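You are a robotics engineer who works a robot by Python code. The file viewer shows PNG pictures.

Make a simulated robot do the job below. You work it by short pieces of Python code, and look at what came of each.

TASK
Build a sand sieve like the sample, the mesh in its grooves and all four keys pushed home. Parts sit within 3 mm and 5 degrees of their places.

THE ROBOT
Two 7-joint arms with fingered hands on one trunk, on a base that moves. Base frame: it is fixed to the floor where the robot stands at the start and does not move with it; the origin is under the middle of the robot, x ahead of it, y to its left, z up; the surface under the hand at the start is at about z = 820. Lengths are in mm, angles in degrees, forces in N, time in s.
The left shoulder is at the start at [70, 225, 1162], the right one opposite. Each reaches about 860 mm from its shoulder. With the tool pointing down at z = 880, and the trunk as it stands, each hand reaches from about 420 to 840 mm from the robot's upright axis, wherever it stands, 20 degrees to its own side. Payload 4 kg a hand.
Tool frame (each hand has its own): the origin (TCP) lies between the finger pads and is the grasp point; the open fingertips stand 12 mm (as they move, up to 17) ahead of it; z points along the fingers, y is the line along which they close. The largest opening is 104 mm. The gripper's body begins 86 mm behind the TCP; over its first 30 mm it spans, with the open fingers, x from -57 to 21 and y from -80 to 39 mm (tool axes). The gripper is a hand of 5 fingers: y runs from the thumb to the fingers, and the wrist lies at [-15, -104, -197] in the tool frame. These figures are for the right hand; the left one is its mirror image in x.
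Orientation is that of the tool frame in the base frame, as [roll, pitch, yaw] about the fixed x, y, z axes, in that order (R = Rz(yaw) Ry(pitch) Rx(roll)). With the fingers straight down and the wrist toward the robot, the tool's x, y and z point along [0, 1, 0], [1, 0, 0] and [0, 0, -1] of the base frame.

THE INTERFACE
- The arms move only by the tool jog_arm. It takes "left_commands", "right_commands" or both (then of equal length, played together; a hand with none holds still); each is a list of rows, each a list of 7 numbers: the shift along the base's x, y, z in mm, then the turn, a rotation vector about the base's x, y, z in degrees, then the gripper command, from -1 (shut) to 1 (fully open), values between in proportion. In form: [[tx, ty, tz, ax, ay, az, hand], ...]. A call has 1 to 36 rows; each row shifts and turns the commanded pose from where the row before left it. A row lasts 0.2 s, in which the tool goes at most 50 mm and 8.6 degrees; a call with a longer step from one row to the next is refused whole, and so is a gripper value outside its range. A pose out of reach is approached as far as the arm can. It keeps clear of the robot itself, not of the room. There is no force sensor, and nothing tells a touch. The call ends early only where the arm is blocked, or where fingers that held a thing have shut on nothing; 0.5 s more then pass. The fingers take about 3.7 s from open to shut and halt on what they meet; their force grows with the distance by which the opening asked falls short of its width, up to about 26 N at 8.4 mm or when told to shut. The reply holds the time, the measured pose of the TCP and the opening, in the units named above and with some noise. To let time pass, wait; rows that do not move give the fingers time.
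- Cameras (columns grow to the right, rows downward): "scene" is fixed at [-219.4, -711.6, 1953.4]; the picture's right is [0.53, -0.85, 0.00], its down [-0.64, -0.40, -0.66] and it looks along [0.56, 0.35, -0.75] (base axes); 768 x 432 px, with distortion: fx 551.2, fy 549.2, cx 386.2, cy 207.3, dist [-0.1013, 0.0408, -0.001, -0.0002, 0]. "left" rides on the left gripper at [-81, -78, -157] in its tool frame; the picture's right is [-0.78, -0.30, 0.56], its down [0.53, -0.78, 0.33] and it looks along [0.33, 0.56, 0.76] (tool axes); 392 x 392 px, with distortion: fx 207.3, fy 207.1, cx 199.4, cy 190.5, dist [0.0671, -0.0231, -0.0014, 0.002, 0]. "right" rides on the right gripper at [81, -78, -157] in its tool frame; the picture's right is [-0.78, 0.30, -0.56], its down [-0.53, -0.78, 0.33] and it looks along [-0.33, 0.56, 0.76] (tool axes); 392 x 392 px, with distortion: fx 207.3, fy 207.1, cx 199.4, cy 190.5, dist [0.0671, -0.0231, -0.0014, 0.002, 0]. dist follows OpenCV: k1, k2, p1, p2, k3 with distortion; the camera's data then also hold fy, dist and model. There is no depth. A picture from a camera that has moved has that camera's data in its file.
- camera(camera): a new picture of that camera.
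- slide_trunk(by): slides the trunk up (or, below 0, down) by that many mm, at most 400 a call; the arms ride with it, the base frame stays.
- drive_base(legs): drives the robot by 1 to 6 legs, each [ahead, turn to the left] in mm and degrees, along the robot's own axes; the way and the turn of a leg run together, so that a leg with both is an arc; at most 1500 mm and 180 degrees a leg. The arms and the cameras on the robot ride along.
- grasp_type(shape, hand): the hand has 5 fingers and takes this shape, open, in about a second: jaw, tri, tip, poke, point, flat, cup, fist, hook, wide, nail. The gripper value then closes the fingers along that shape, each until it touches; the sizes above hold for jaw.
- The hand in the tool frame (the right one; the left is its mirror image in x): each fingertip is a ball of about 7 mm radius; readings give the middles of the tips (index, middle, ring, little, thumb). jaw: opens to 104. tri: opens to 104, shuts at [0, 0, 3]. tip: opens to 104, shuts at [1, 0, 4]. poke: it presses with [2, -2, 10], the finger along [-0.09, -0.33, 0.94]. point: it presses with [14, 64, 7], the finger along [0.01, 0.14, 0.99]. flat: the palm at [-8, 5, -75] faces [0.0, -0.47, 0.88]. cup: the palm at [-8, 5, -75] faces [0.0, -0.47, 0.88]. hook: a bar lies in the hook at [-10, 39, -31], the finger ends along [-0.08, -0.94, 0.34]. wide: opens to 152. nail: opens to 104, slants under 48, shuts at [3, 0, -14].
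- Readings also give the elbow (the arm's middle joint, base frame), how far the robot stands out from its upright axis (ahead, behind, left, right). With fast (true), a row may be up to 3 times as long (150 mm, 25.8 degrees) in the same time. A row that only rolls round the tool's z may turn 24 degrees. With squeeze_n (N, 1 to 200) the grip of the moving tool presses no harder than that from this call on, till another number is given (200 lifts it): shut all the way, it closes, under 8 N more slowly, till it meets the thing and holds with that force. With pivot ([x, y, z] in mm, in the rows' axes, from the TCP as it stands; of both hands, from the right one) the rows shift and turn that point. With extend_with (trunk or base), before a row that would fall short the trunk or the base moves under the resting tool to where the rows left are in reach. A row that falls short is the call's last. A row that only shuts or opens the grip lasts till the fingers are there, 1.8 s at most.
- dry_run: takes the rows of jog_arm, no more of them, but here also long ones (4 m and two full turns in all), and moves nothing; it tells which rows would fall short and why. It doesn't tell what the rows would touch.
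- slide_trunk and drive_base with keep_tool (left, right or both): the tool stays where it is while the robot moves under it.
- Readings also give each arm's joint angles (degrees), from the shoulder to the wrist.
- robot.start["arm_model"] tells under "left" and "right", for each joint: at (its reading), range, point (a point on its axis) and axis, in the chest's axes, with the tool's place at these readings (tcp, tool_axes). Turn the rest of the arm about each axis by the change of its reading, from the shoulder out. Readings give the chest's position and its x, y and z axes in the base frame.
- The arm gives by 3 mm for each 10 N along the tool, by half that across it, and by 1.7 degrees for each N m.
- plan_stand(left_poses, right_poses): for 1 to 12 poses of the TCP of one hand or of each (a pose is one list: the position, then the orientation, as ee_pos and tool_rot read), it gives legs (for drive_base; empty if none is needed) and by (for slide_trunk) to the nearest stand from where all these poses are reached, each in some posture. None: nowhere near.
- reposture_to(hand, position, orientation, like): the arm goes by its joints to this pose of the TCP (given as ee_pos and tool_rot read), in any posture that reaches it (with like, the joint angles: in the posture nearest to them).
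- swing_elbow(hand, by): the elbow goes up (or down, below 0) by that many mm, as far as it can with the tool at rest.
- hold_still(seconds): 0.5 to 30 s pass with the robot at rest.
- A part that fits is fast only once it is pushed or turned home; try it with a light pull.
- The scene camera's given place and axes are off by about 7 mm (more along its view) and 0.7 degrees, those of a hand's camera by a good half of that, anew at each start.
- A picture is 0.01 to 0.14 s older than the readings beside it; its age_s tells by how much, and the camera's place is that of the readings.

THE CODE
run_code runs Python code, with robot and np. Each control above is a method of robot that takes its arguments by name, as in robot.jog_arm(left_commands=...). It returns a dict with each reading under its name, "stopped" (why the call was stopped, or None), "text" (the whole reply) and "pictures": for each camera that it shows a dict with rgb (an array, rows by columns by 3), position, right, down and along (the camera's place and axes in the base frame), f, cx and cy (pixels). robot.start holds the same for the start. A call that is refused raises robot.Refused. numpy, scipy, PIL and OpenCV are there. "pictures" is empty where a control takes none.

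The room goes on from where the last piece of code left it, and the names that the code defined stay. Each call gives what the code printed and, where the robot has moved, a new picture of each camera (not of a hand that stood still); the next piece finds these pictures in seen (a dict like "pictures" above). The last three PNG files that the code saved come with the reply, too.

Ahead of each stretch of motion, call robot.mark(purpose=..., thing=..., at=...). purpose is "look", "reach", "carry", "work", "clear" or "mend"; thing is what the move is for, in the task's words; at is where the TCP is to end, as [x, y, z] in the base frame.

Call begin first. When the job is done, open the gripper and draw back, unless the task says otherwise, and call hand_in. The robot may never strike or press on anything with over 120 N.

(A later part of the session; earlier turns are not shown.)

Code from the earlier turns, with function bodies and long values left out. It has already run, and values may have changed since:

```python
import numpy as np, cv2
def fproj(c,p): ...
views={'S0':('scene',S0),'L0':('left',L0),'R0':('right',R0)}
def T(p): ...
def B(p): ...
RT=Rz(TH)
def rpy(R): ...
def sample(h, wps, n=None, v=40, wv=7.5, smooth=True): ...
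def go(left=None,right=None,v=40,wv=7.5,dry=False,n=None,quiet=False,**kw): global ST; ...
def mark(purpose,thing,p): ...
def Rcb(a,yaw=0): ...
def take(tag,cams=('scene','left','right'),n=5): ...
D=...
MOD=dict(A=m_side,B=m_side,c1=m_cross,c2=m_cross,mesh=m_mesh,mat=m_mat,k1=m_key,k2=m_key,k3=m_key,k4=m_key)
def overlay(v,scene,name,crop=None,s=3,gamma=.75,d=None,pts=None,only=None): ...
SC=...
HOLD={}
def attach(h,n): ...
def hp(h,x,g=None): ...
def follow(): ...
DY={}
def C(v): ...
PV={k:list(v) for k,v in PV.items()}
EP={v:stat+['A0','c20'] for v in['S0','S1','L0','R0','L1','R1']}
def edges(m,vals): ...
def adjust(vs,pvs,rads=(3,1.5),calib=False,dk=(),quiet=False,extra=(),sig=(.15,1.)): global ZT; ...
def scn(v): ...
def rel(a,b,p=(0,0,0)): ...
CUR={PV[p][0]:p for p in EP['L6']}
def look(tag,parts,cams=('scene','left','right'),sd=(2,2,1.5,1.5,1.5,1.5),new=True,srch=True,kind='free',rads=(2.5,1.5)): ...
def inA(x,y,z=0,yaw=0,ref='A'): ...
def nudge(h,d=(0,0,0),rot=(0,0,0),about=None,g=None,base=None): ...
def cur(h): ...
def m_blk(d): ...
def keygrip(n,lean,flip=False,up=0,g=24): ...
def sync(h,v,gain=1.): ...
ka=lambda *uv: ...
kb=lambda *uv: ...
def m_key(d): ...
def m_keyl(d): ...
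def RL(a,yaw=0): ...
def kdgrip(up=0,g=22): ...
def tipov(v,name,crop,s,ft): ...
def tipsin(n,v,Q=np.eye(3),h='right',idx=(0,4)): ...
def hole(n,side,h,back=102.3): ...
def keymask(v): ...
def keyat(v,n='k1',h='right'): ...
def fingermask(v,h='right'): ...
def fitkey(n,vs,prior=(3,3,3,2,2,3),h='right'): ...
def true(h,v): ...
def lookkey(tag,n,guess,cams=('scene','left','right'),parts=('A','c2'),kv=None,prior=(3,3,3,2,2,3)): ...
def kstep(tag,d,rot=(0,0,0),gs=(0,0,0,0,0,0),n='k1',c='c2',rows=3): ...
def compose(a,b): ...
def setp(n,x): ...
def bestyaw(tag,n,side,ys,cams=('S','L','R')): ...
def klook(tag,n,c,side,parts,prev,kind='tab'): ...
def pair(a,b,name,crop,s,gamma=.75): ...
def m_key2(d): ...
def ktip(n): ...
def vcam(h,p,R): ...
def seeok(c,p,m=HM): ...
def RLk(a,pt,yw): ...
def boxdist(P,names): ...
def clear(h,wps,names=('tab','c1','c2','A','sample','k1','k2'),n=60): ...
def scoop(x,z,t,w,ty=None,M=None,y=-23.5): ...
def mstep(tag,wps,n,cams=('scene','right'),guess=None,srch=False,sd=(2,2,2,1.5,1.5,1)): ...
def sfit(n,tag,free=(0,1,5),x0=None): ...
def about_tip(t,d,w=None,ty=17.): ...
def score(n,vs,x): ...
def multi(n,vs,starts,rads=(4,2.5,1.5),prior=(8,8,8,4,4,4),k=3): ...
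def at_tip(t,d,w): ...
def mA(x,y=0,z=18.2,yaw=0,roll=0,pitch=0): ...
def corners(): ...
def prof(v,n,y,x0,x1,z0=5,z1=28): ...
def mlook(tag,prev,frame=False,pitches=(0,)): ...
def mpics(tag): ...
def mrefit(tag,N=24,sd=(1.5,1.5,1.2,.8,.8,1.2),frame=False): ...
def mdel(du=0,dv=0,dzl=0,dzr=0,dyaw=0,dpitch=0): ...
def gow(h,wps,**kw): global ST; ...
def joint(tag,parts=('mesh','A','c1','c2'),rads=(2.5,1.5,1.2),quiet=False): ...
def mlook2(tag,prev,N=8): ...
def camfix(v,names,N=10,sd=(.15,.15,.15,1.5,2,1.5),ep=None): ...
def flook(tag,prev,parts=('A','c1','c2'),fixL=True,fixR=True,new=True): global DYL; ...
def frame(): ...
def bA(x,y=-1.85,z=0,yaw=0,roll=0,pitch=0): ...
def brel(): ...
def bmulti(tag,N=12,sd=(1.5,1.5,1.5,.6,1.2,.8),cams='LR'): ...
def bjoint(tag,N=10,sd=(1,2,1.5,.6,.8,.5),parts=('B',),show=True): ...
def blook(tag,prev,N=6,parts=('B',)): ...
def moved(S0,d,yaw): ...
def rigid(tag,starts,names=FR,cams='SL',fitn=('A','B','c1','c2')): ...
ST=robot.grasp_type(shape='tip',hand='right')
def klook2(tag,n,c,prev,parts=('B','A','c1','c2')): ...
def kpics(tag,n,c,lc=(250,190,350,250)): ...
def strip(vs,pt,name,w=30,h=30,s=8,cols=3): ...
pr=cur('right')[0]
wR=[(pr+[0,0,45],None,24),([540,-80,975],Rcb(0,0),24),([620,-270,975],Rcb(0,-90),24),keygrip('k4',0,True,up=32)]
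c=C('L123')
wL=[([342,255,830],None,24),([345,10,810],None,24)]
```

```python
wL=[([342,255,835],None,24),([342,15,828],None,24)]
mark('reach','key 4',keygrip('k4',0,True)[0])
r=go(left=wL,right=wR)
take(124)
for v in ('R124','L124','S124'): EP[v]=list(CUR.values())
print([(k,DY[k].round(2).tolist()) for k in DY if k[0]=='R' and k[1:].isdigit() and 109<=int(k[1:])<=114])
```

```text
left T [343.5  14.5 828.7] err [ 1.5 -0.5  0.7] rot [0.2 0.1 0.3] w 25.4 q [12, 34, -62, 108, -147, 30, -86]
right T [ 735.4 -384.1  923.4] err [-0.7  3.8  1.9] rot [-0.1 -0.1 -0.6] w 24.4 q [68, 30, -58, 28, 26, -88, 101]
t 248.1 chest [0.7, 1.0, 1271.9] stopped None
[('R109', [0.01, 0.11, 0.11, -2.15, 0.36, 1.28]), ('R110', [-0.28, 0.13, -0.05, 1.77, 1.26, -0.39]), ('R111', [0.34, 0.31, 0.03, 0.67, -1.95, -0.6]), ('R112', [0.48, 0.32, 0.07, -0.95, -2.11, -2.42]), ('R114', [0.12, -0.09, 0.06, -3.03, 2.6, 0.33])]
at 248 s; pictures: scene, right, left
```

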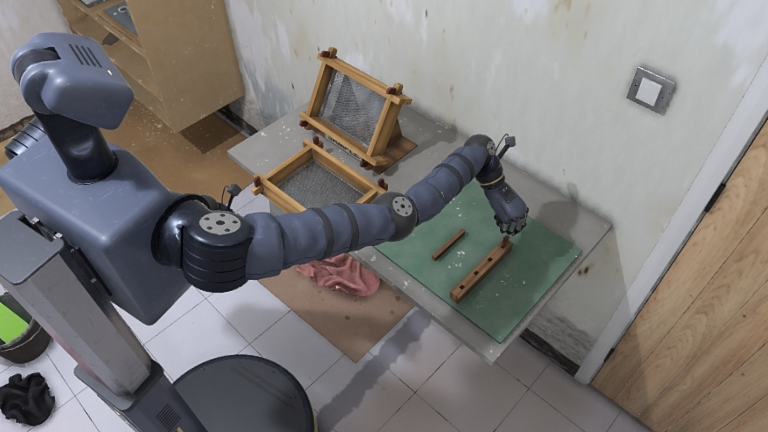

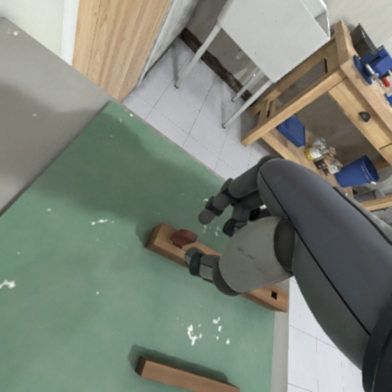

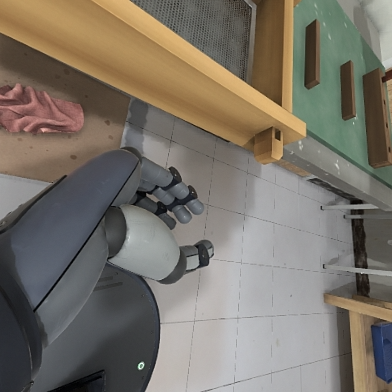

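```python
DY['R124']=np.zeros(6); camfix('R124',['mat','blk','tab','k4'],N=14)
print(tipsin('k4','R124').round(1), true('right','R124')[0],cur('right')[0],SC['k4'])
DY['L124']=np.zeros(6); camfix('L124',['mat','blk','tab','B','c2','A'],N=14)
overlay('R124',SC,'r.png',crop=(135,190,245,290),s=9,only=['k4','blk']); overlay('L124',SC,'l.png',crop=(180,0,392,180),s=6,only=['B','c2','mat','blk','tab','A'])
```

```text
[(115, [-0.08, -0.05, 0.03, 0.37, -0.17, 0.7]), (115, [-0.07, -0.06, 0.03, 0.36, -0.19, 0.69])] 99
[[ 12.5 -14.3  51.9]
 [ 10.9  24.3  52.7]] [ 737.  -385.5  923.9] [ 736.2 -387.9  921.5] [ 724.8 -390.1  868.7   -0.2    1.2   -0.4]
[(257, [0.14, 0.09, -0.11, -0.84, -2.87, 2.08]), (257, [0.15, 0.1, -0.11, -0.96, -2.71, 2.23])] 170
at 248 s; pictures: r.png, l.png
```

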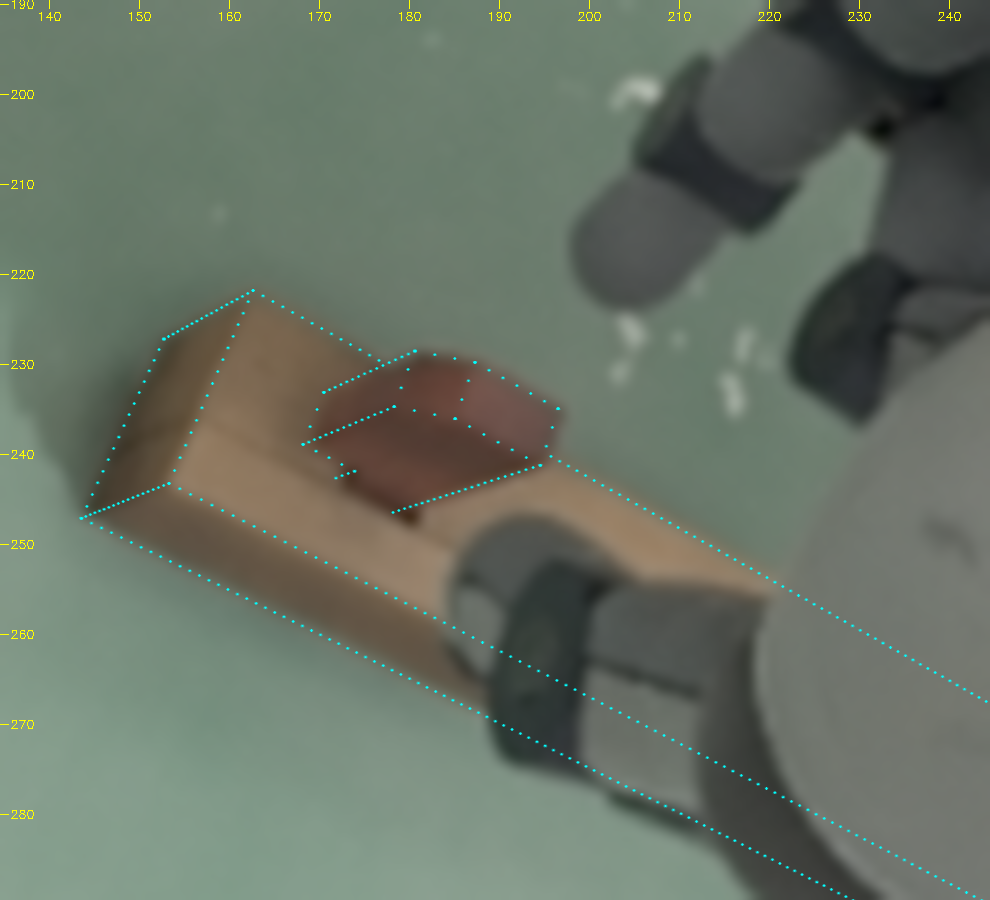

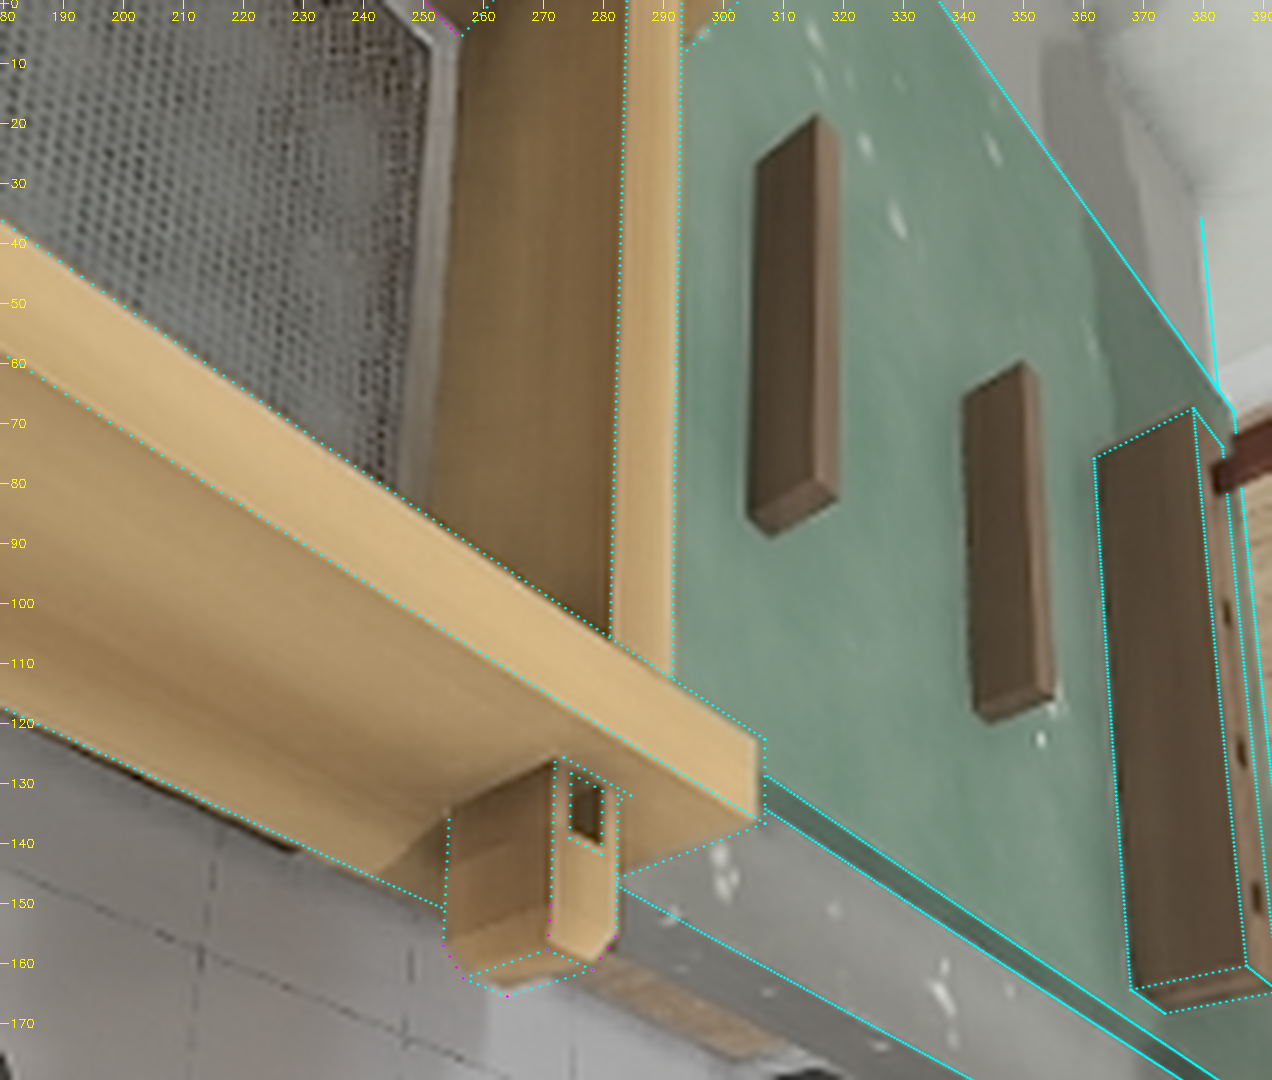

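```python
k3s=SC['k3'].copy()
print([k for k in PV if k.startswith('k3') or k.startswith('k4')])
SC['k3']=PV['k3_49'][2].copy(); print(SC['k3'])
for t in (110,111,112,113):
    v='R%d'%t
    if v in views: print(t,tipsin('k3',v).round(1).tolist(),true('right',v)[0],T(views[v][1]['cmd']['right'][0]),views[v][1]['st']['right_width'])
SC['k3']=k3s
k4s=SC['k4'].copy()
fitkey('k4',['R124','L124','S124'],prior=(1,1,.3,1,1.5,2)); print(k4s,tipsin('k4','R124').round(1))
for n in ('B','A','c1','c2'):
    p=n+'_124'; PV[p]=[n,'tab' if n!='B' else 'free',SC[n].copy()]; CUR[n]=p
for v in ('L124','S124'): EP[v]=list(CUR.values())
adjust(['L124','S124'],[CUR['B'],CUR['c2']],(2.5,1.5,1.2)); print(DY['L124'],PV[CUR['B']],PV[CUR['c2']])
```

```text
['k3', 'k4', 'k3_49', 'k4_49', 'k3_114', 'k3_115', 'k3_116', 'k3_117', 'k3_118', 'k3_119', 'k3_120', 'k3_121', 'k3_123']
[ 670.  -389.9  868.7    0.2    1.5    0. ]
110 [[3.2, -23.0, 48.4], [2.9, 16.9, 49.4]] [ 674.3 -393.6  921.1] [ 677.4 -390.   921.5] 24.8
111 [[9.1, -11.1, 17.9], [7.9, 10.2, 18.3]] [ 678.5 -392.4  887.9] [ 681.4 -387.8  889.5] 17.4
112 [[6.2, -10.7, 57.3], [6.3, 8.1, 58.0]] [ 676.4 -392.9  928.7] [ 679.  -392.4  931.9] 9.6
113 [[4.0, -4.9, 82.5], [3.1, 14.1, 84.8]] [ 675.6 -387.2  954.9] [ 676.  -388.4  953.9] 7.4
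k4 [724.27, -390.05, 868.75, 0.28, 1.01, -0.68] sd [0.46, 0.43, 0.31, 0.85, 1.19, 1.57] {'R124': (19, 0.15), 'L124': (1, 0.21), 'S124': (3, 0.2)}
[ 724.8 -390.1  868.7   -0.2    1.2   -0.4] [[ 13.3 -13.8  52. ]
 [ 11.5  24.7  52.4]]
L124 [0.18, -0.05, -0.13, -0.06, -4.79, 0.99]; 
B_124 [455.84, 87.74, 824.08, -0.24, 0.2, 181.53] sd [0.35, 0.75, 0.59, 0.23, 0.22, 0.19] [('L124', 83, 0.09), ('S124', 47, 0.15)]
c2_124 [551.47, -37.55, 824.11, 0.0, 0.0, 1.56] sd [0.33, 0.27, 0.12] [('L124', 101, 0.14), ('S124', 12, 0.37)]
[ 0.2 -0.  -0.1 -0.1 -4.8  1. ] ['B', 'free', array([455.8,  87.7, 824.1,  -0.2,   0.2, 181.5])] ['c2', 'tab', array([551.5, -37.5, 824.1,   0. ,   0. ,   1.6])]
at 248 s; pictures: none, as the robot has not moved
```

```python
go(right=[nudge('right',(-4.7,-6,-7),g=24),nudge('right',(-4.7,-6,-35),g=18)],v=10,quiet=True)
take(125,('right',)); EP['R125']=list(CUR.values()); PV['k4_124']=['k4','free',SC['k4'].copy()]; CUR['k4']='k4_124'; EP['R125']=list(CUR.values())
DY['R125']=DY['R124'].copy(); camfix('R125',['mat','blk','tab','k4'],N=10)
print(tipsin('k4','R125').round(1), true('right','R125')[0],cur('right')[0],ST['right_width'])
overlay('R125',SC,'r.png',crop=(135,190,245,290),s=9,only=['k4','blk'])
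```

```text
[(106, [-0.23, -0.05, 0.08, 0.99, -0.92, 0.73]), (106, [-0.23, -0.06, 0.08, 0.99, -0.92, 0.73])] 47
[[  7.9 -15.2  17.5]
 [  7.1  11.3  17.7]] [ 731.4 -393.2  888.8] [ 731.5 -393.9  886.5] 17.0
at 249 s; pictures: scene, right, r.png
```

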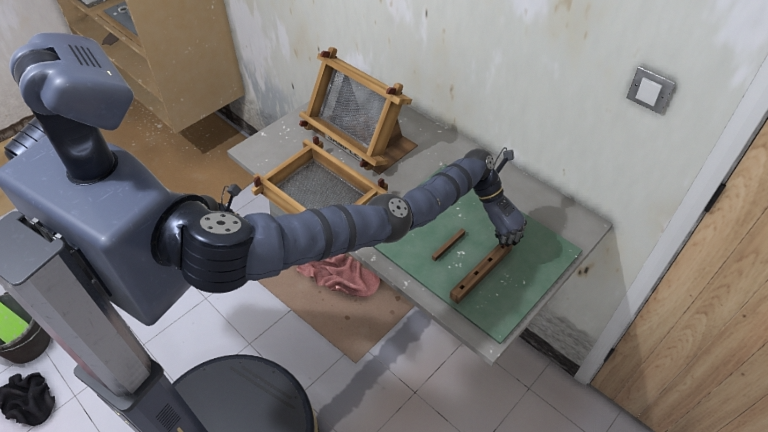

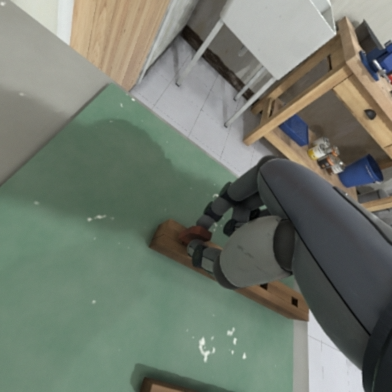

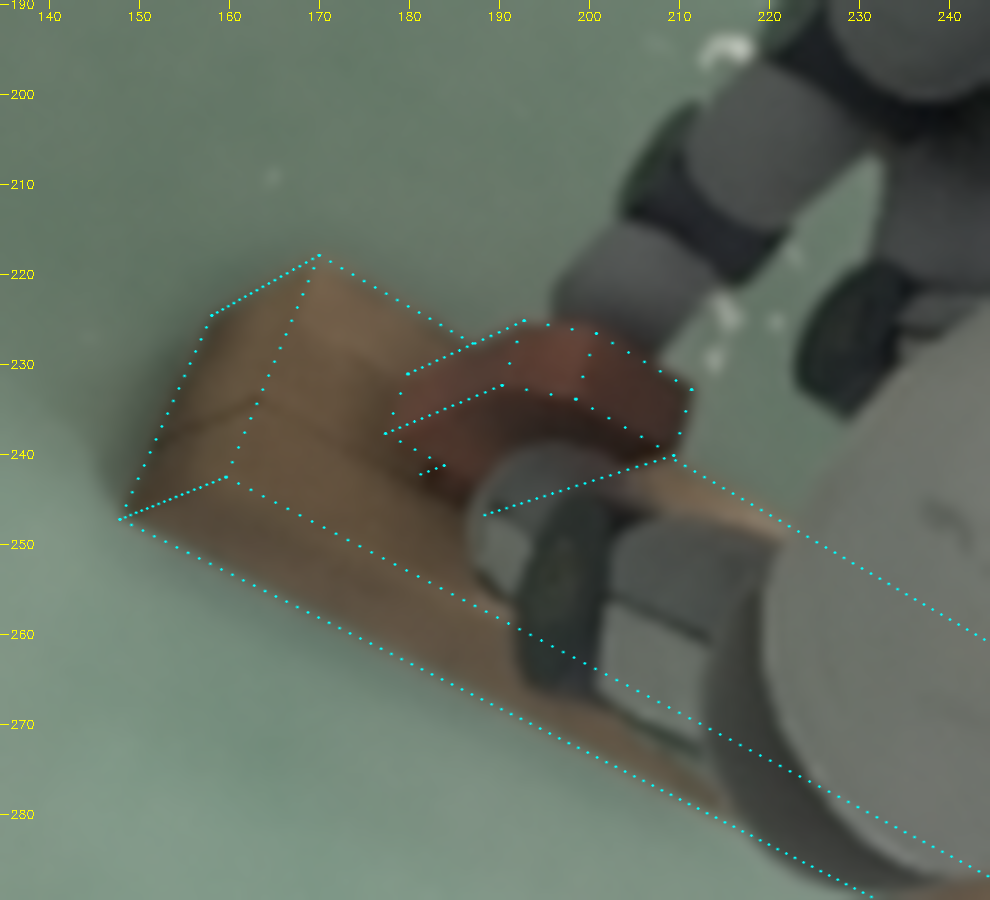

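```python
go(right=[(None,None,0)],n=1,quiet=True,squeeze_n=5)
take(126,('right',)); EP['R126']=list(CUR.values()); DY['R126']=DY['R125'].copy(); camfix('R126',['mat','blk','tab'],N=6)
fitkey('k4',['R126'],prior=(1,1,.3,1,1.5,2))
print(tipsin('k4','R126').round(1), true('right','R126')[0],cur('right')[0],ST['right_width'])
overlay('R126',SC,'r.png',crop=(135,190,245,290),s=9,only=['k4','blk'])
```

```text
[(111, [0.25, 0.39, 0.01, 0.44, -2.0, -2.14]), (110, [-0.18, -0.13, 0.15, 1.09, -0.81, 0.84])] 103
k4 [724.7, -389.61, 868.72, -0.32, 1.28, -1.6] sd [0.71, 0.74, 0.3, 1.28, 1.34, 2.11] {'R126': (14, 0.26)}
[[  7.8 -12.4  13.2]
 [  5.9   6.6  14.6]] [ 730.8 -394.5  886. ] [ 731.5 -393.9  886.5] 5.8
at 251 s; pictures: scene, right, r.png
```

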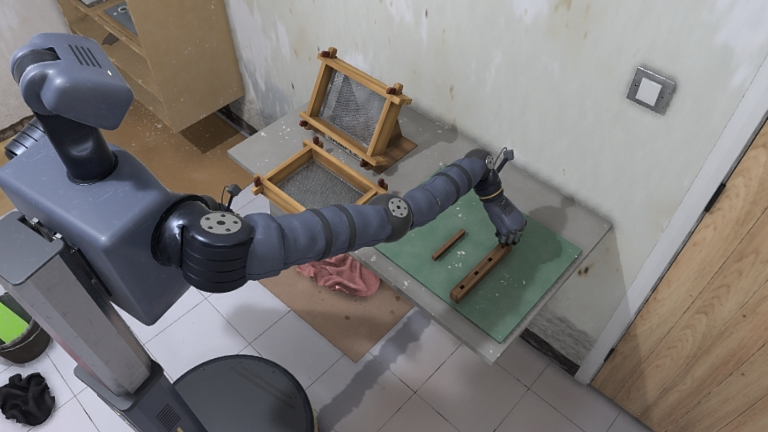

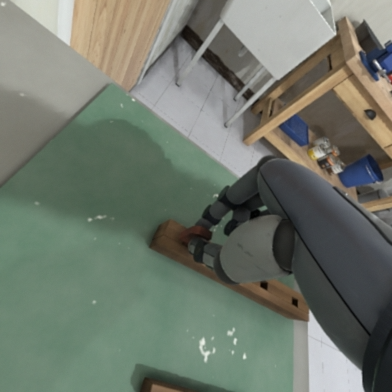

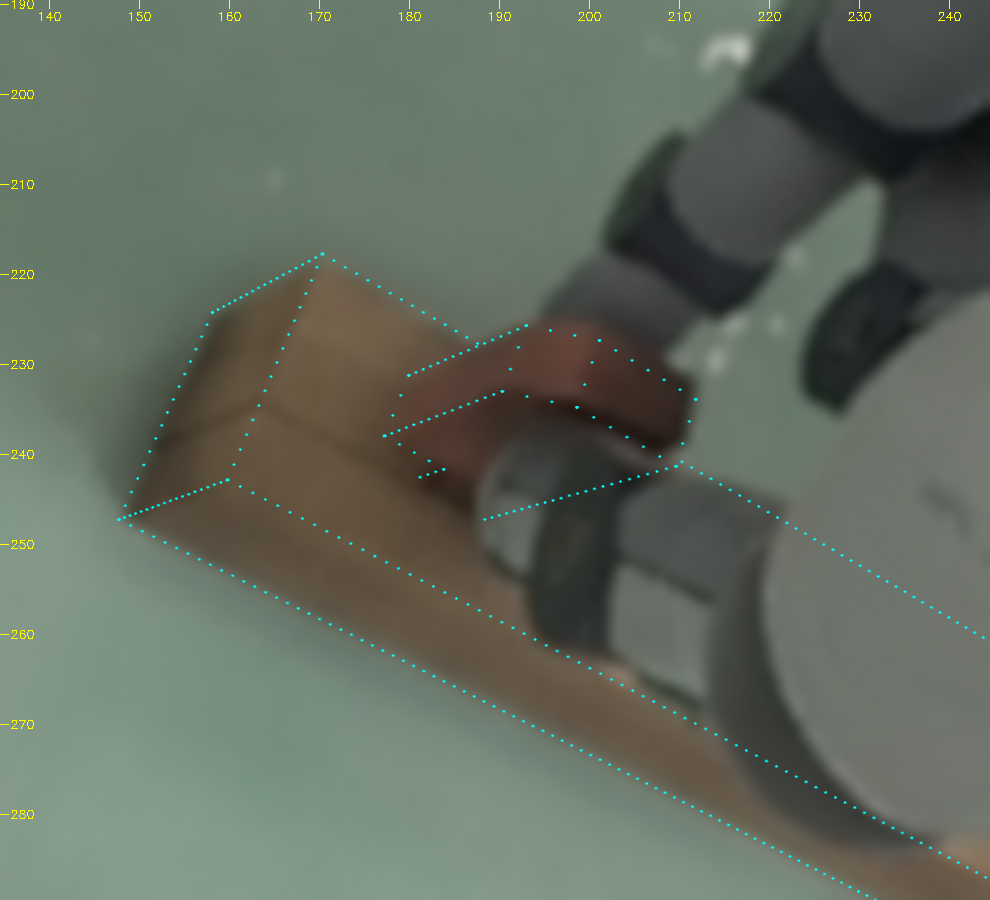

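```python
DY['R126']=np.array([-0.18, -0.13, 0.15, 1.09, -0.81, 0.84]); SC['k4']=PV['k4_124'][2].copy()
attach('right','k4')
mark('carry','key 4',hp('right',hole('c2',-1,39),0)[0])
go(right=[nudge('right',(0,0.5,60),g=0)],v=8,quiet=True)
take(127,('right',)); CUR.pop('k4',None); EP['R127']=list(CUR.values()); DY['R127']=DY['R126'].copy(); follow(); camfix('R127',['mat','blk','tab'],N=6); follow()
fitkey('k4',['R127'],prior=(1,1,1,2,2,2))
print(tipsin('k4','R127').round(1), true('right','R127')[0],cur('right')[0],ST['right_width'])
overlay('R127',SC,'r.png',crop=(135,190,245,290),s=9,only=['k4','blk'])
```

```text
[(143, [-0.08, -0.22, 0.01, 0.14, 0.89, 2.18]), (143, [-0.08, -0.22, 0.01, 0.14, 0.89, 2.18])] 142
k4 [722.36, -389.3, 929.23, 2.43, 2.37, -0.07] sd [0.62, 0.62, 1.25, 1.06, 0.96, 1.8] {'R127': (16, 0.15)}
[[ 9.5 -9.9 17.3]
 [ 8.1  9.2 17.7]] [ 730.9 -392.3  949.8] [ 731.5 -393.4  946.5] 4.7
at 253 s; pictures: scene, right, r.png
```

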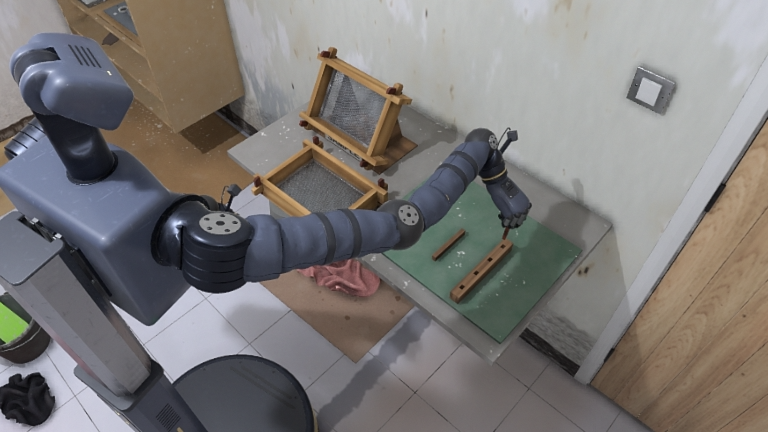

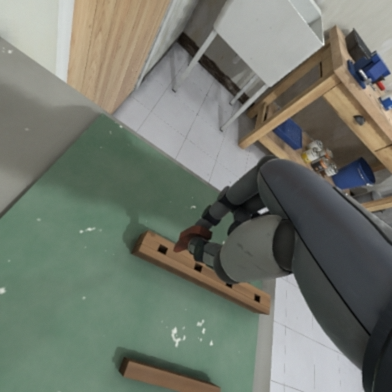

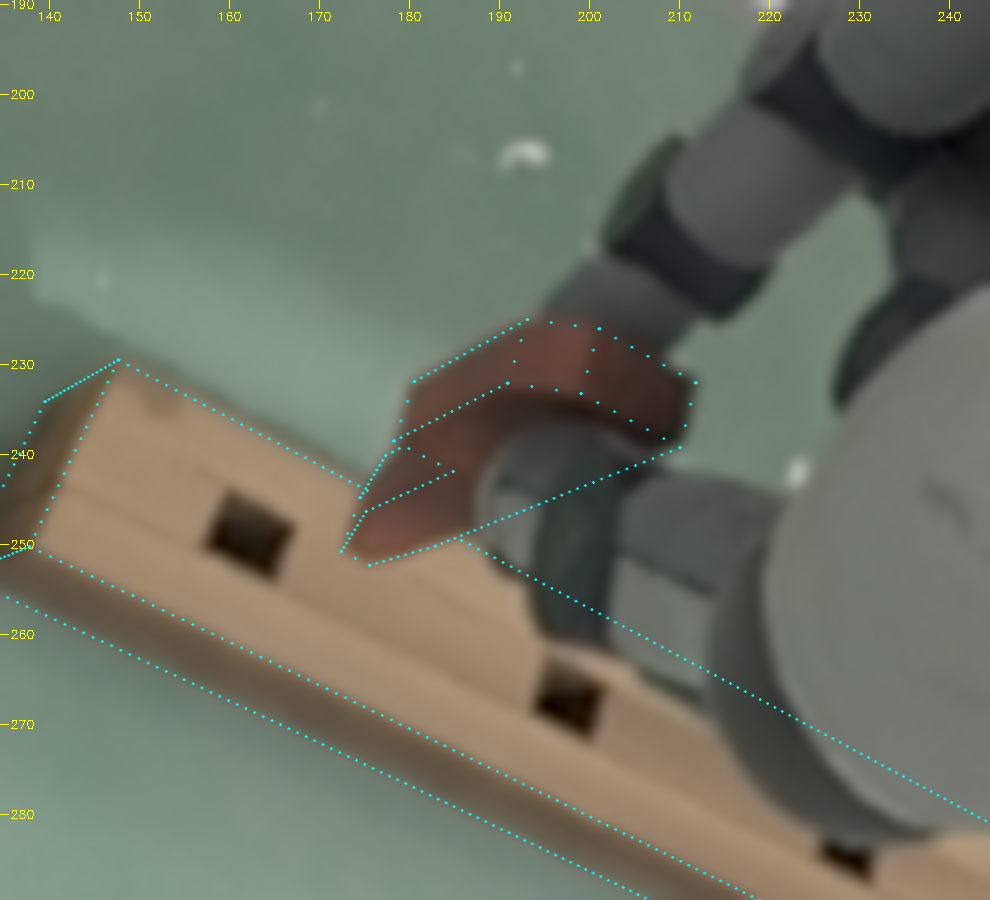

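```python
attach('right','k4')
SC['B']=PV['B_124'][2].copy(); SC['c2']=PV['c2_124'][2].copy()
print(MOD['B'](D)[1]); print(MOD['k4'](D)[1]); print(HOLD)
t1=hp('right',hole('c2',-1,82,back=106),0); t2=hp('right',hole('c2',-1,56,back=105.5),0)
print(t1[0],t2[0],rpy(RT.T@t2[1]@(RT.T@Rcb(0,0)).T))
wR=[([620,-270,975],Rcb(0,-90),0),([490,-80,975],t1[1],0),t1,t2]
r=go(right=wR,dry=True)
clear('right',wR,('B','c2','A','k1','sample'))
```

```text
[((-8.062015494698562, -159.96882865886423, 0), (8.062015494698562, 159.96882865886423, 28.267290966474217)), ((-8.062015494698562, -159.96882865886423, 50.3695701116283), (8.062015494698562, 159.96882865886423, 59.37095617565439)), ((-8.062015494698562, -119.46060951193833, 0), (8.062015494698562, 119.46060951193833, 59.37095617565439)), ((-8.062015494698562, -159.96882865886423, 0), (8.062015494698562, -136.5368828267772, 59.37095617565439)), ((-8.062015494698562, 136.5368828267772, 0), (8.062015494698562, 159.96882865886423, 59.37095617565439))]
[((0, -3.55, 0), (17.17944800375716, 3.55, 24.131164459187936)), ((0, -3.55, 0), (11.88494143187802, 3.55, 29.425671031067072)), ((0, -3.55, 0), (14.532194717817589, 3.55, 26.778417745127502)), ((0, -3.55, -20.98266548933178), (9.6, 3.55, 0)), ((1.2, -3.55, -35.98266548933178), (5.3, 3.55, 0)), ((0.6, -3.55, -28.48266548933178), (7.449999999999999, 3.55, 0))]
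{'right': ('k4', array([-9.1, -4. , 17.3]), array([[ 1., -0.,  0.],
       [-0., -1.,  0.],
       [ 0., -0., -1.]]))}
[437.  -37.3 973.6] [437.5 -37.3 947.6] [2.4 2.4 1.3]
27 every row is in reach
right fingertips at the last pose, as now bent (base frame): [[421.0, -116.0, 945.0], [431.0, -130.0, 1005.0], [447.0, -138.0, 1011.0], [459.0, -141.0, 1015.0], [419.0, -133.0, 945.0]]
right {'B': (55, 59, 1), 'c2': (59, 59, 2), 'A': (126, 48, 2), 'k1': (133, 50, 3), 'sample': (189, 53, 3)}
at 253 s; pictures: scene
```

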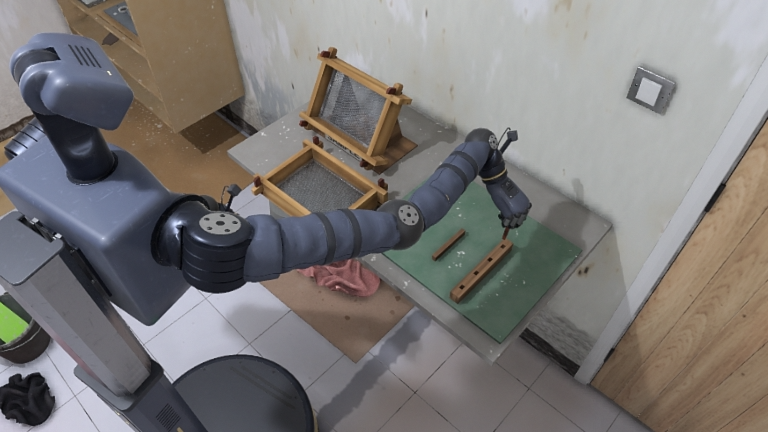

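```python
SC['k4'][3:]=[0.9,1.3,-0.4]; attach('right','k4')
t2=hp('right',hole('c2',-1,56,back=104),0); print(t2[0])
wR=[([620,-270,970],Rcb(0,-90),0),([490,-80,962],t2[1],0),t2]
r=go(right=wR)
DYL=DY['L124'].copy()
follow(); kx=SC['k4'].copy(); take(128); DY['L128']=DYL.copy(); DY['R128']=np.zeros(6); CUR.pop('k4',None)
for v in ('R128','L128','S128'): EP[v]=list(CUR.values())
camfix('R128',['B','c2','c1','A','tab'],N=14)
kpics(128,'k4','c2',lc=(250,50,392,170))
```

```text
[438.7 -36.9 947.4]
left T [343.3  14.1 828.4] err [ 1.3 -0.9  0.4] rot [0.1 0.2 0.4] w 25.4 q [12, 34, -62, 108, -147, 30, -86]
right T [440.8 -34.4 948.5] err [2.1 2.5 1.1] rot [ 0.2  0.7 -0.6] w 4.7 q [52, 55, -68, 115, 85, -56, -28]
t 258.6 chest [0.5, -0.7, 1272.0] stopped None
[(243, [0.04, 0.28, 0.08, -1.7, 1.85, 1.16]), (243, [0.04, 0.28, 0.08, -1.71, 1.85, 1.16])] 242
at 259 s; pictures: scene, right, r.png, l.png
```

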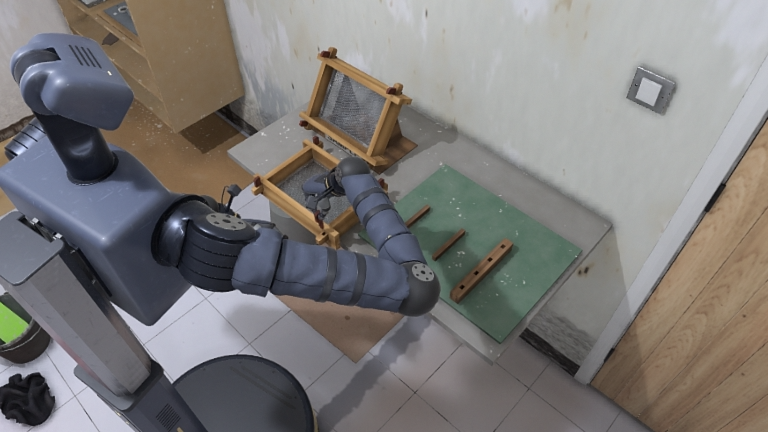

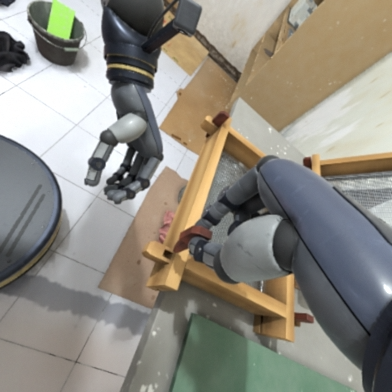

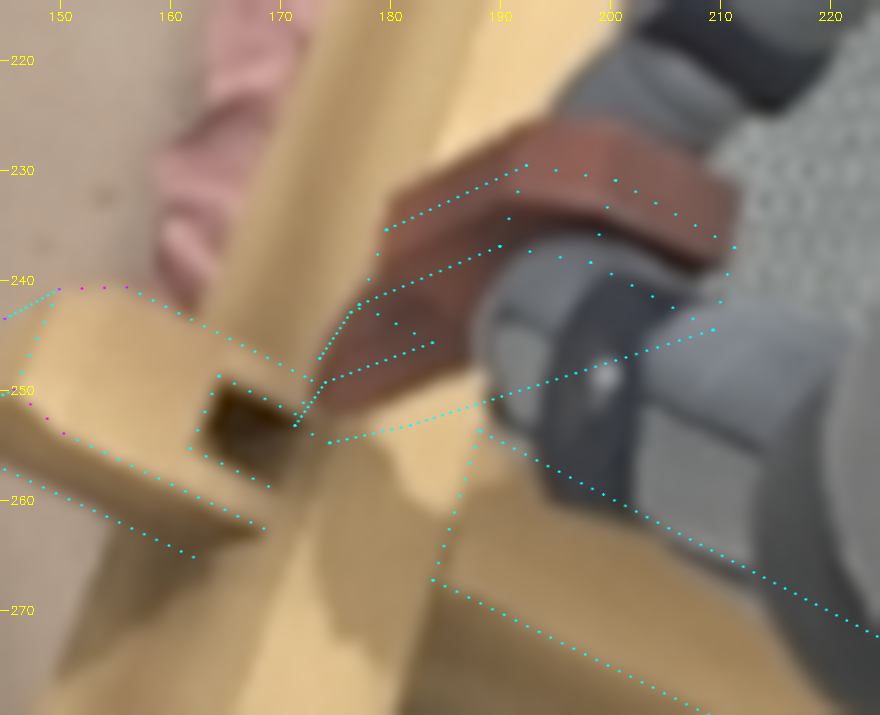

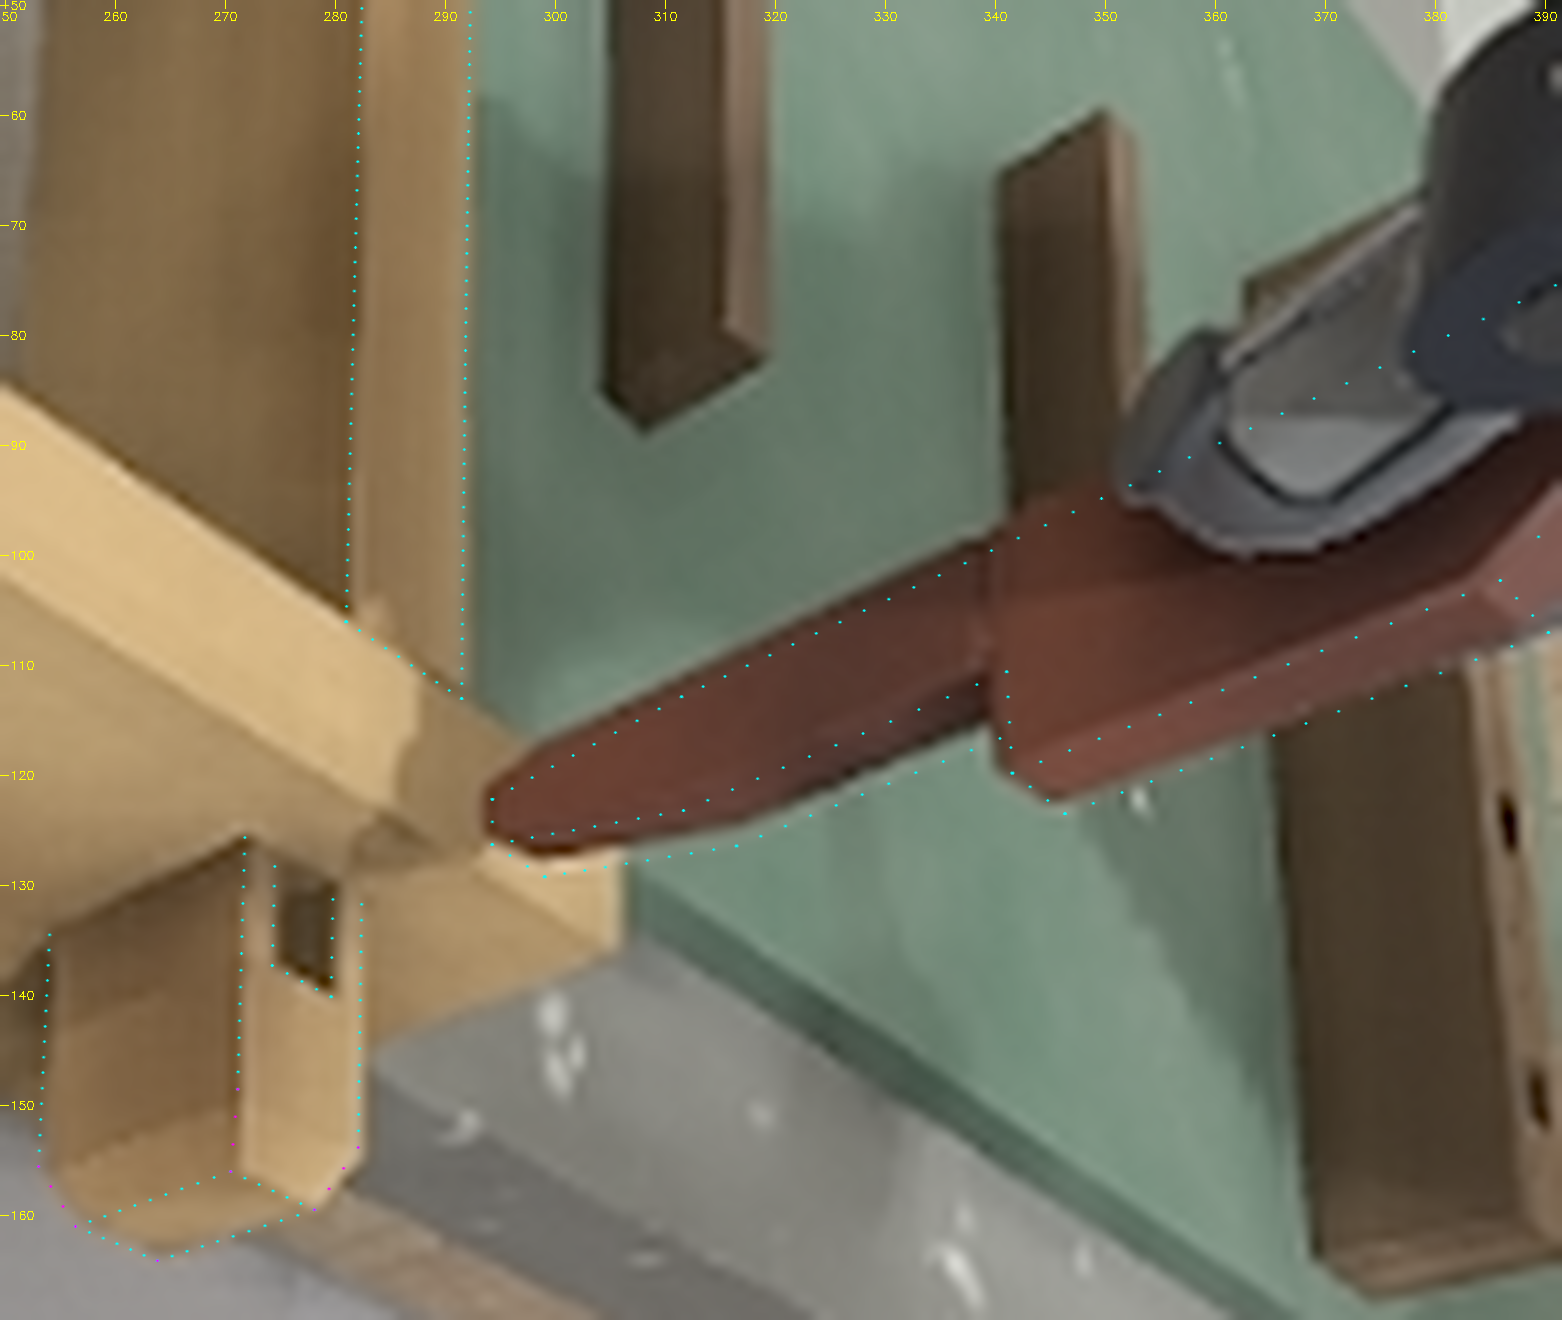

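```python
for n in ('B','A','c1','c2'):
    p=n+'_128'; PV[p]=[n,'tab' if n!='B' else 'free',SC[n].copy()]; CUR[n]=p
for v in ('R128','L128','S128'): EP[v]=list(CUR.values())
adjust(['L128','R128','S128'],[CUR[n] for n in ('B','A','c1','c2')],(2.5,1.5,1.2)); SC.update(scn('S128')); DYL=DY['L128'].copy()
SC['k4']=kx+[0,3,0,0,0,0]
fitkey('k4',['L128','R128']); fitkey('k4',['L128','R128']); attach('right','k4')
print('tip',rel('c2','k4',(3.1,0,-36)),'origin',rel('c2','k4')[0],'B',rel('B','k4')[0],rel('c2','B',(8.06,128,49.7))[0],tipsin('k4','R128').round(1).tolist(),true('right','R128')[0],cur('right')[0])
kpics(128,'k4','c2',lc=(250,50,392,170))
```

```text
L128 [0.14, -0.01, -0.21, -0.41, -4.2, 0.68]; R128 [-0.04, 0.08, 0.09, -2.37, 2.39, 0.94]; 
B_128 [455.5, 88.05, 823.75, -0.06, 0.2, 181.41] sd [0.2, 0.21, 0.31, 0.13, 0.15, 0.08] [('L128', 79, 0.1), ('R128', 117, 0.12), ('S128', 76, 0.16)]
A_128 [640.7, 94.59, 824.11, 0.0, 0.0, 1.45] sd [0.25, 1.34, 0.13] [('R128', 23, 0.09), ('S128', 36, 0.11)]
c1_128 [549.13, 219.57, 824.11, 0.0, 0.0, 181.54] sd [2.75, 0.29, 0.3] [('R128', 32, 0.13), ('S128', 43, 0.18)]
c2_128 [550.96, -37.05, 824.11, 0.0, 0.0, 1.65] sd [0.21, 0.14, 0.06] [('L128', 103, 0.17), ('R128', 124, 0.14), ('S128', 20, 0.1)]
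k4 [446.09, -36.28, 930.37, 1.49, 1.55, -176.68] sd [0.12, 0.23, 0.24, 0.54, 0.38, 0.94] {'L128': (71, 0.14), 'R128': (20, 0.16)}
k4 [446.1, -36.26, 930.36, 1.6, 1.56, -176.51] sd [0.11, 0.22, 0.23, 0.5, 0.36, 0.88] {'L128': (71, 0.14), 'R128': (20, 0.17)}
tip (array([-106.9,    2.7,   70.2]), array([   1.6,    1.6, -178.2])) origin [-104.8    3.8  106.3] B [ 12.1 123.9 106.8] [-100.6   -0.2   49.2] [[8.3, -10.7, 16.0], [7.4, 8.4, 16.4]] [438.7 -33.3 949.8] [438.7 -36.9 947.4]
at 259 s; pictures: r.png, l.png
```

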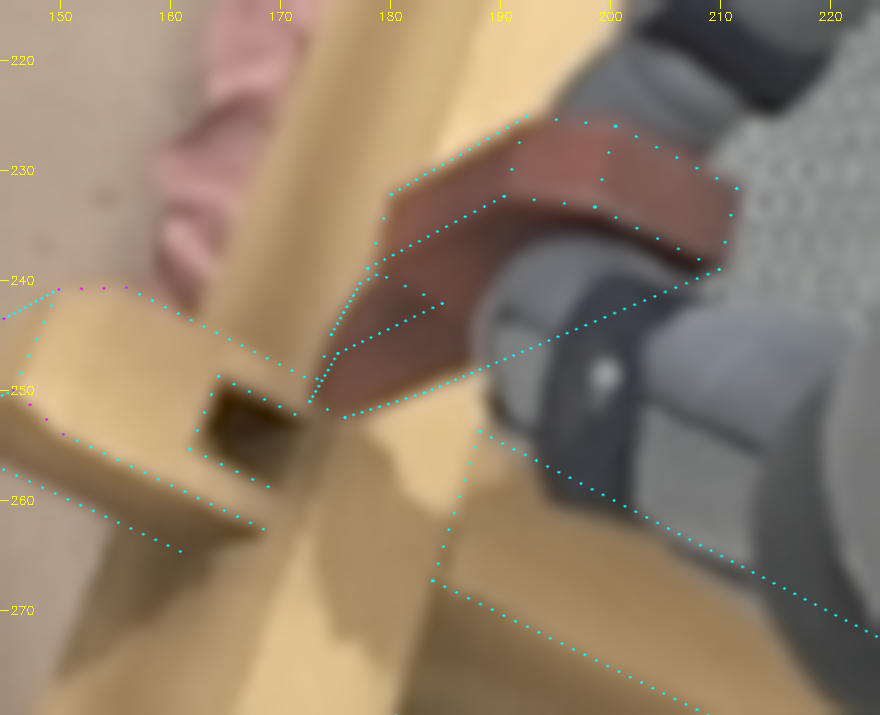

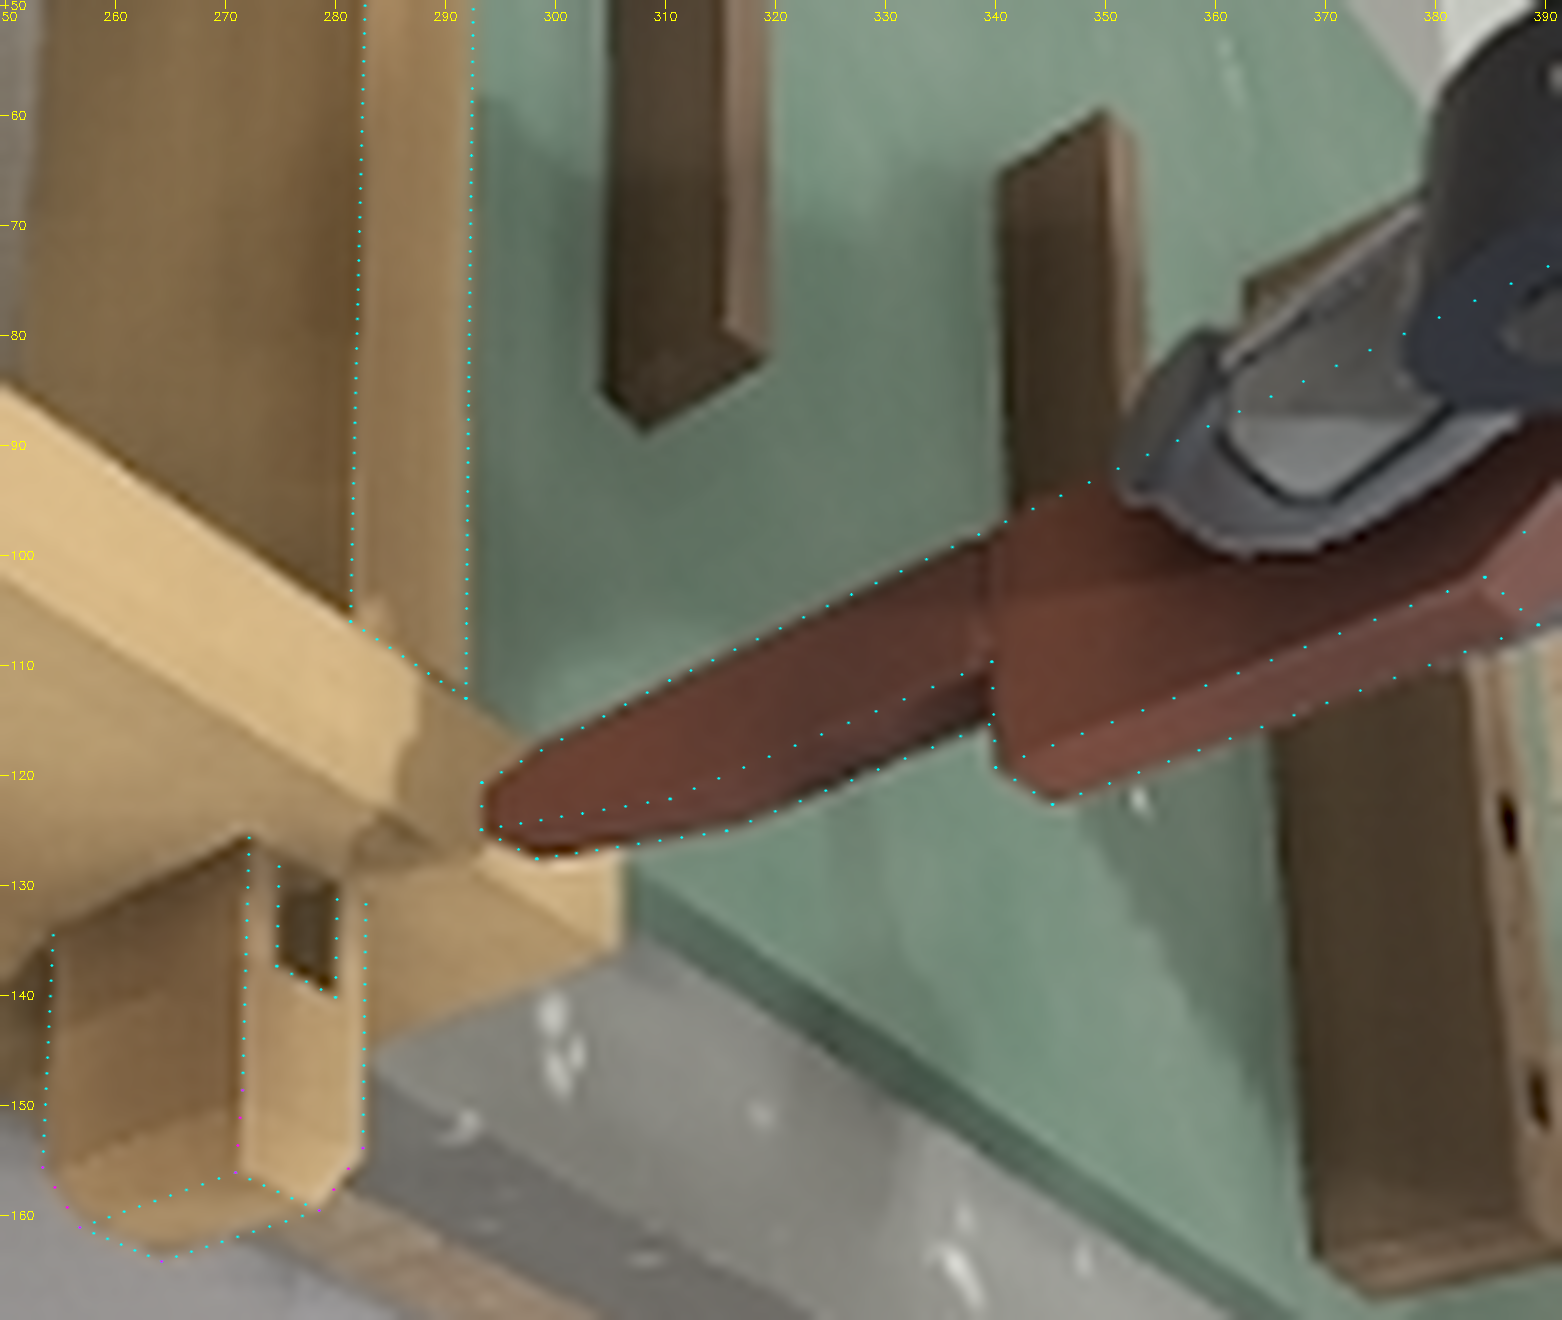

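```python
SC['c1'][0]=544.6; PV[CUR['c1']][2][0]=544.6
go(right=[hp('right',hole('c2',-1,39,back=103),0)],n=2,quiet=True)
klook2(129,'k4','c2',128); kpics(129,'k4','c2',lc=(250,80,370,170))
```

```text
k4 [448.64, -39.59, 911.04, 0.19, 0.21, -178.3] sd [0.13, 0.23, 0.27, 0.54, 0.43, 0.89] {'L129': (59, 0.13), 'R129': (20, 0.13)}
tip [-105.37, 0.21, 50.92] [   0.2    0.2 -180. ] origin [-102.4    0.3   86.9] c2 [551.01, -36.97, 824.11, 0.0, 0.0, 1.65] [[8.5, -10.4, 16.5], [7.7, 8.7, 16.9]] true [441.56, -37.23, 931.22] cmd [441.05, -40.85, 930.0] 4.7
at 259 s; pictures: scene, right, r.png, l.png
```

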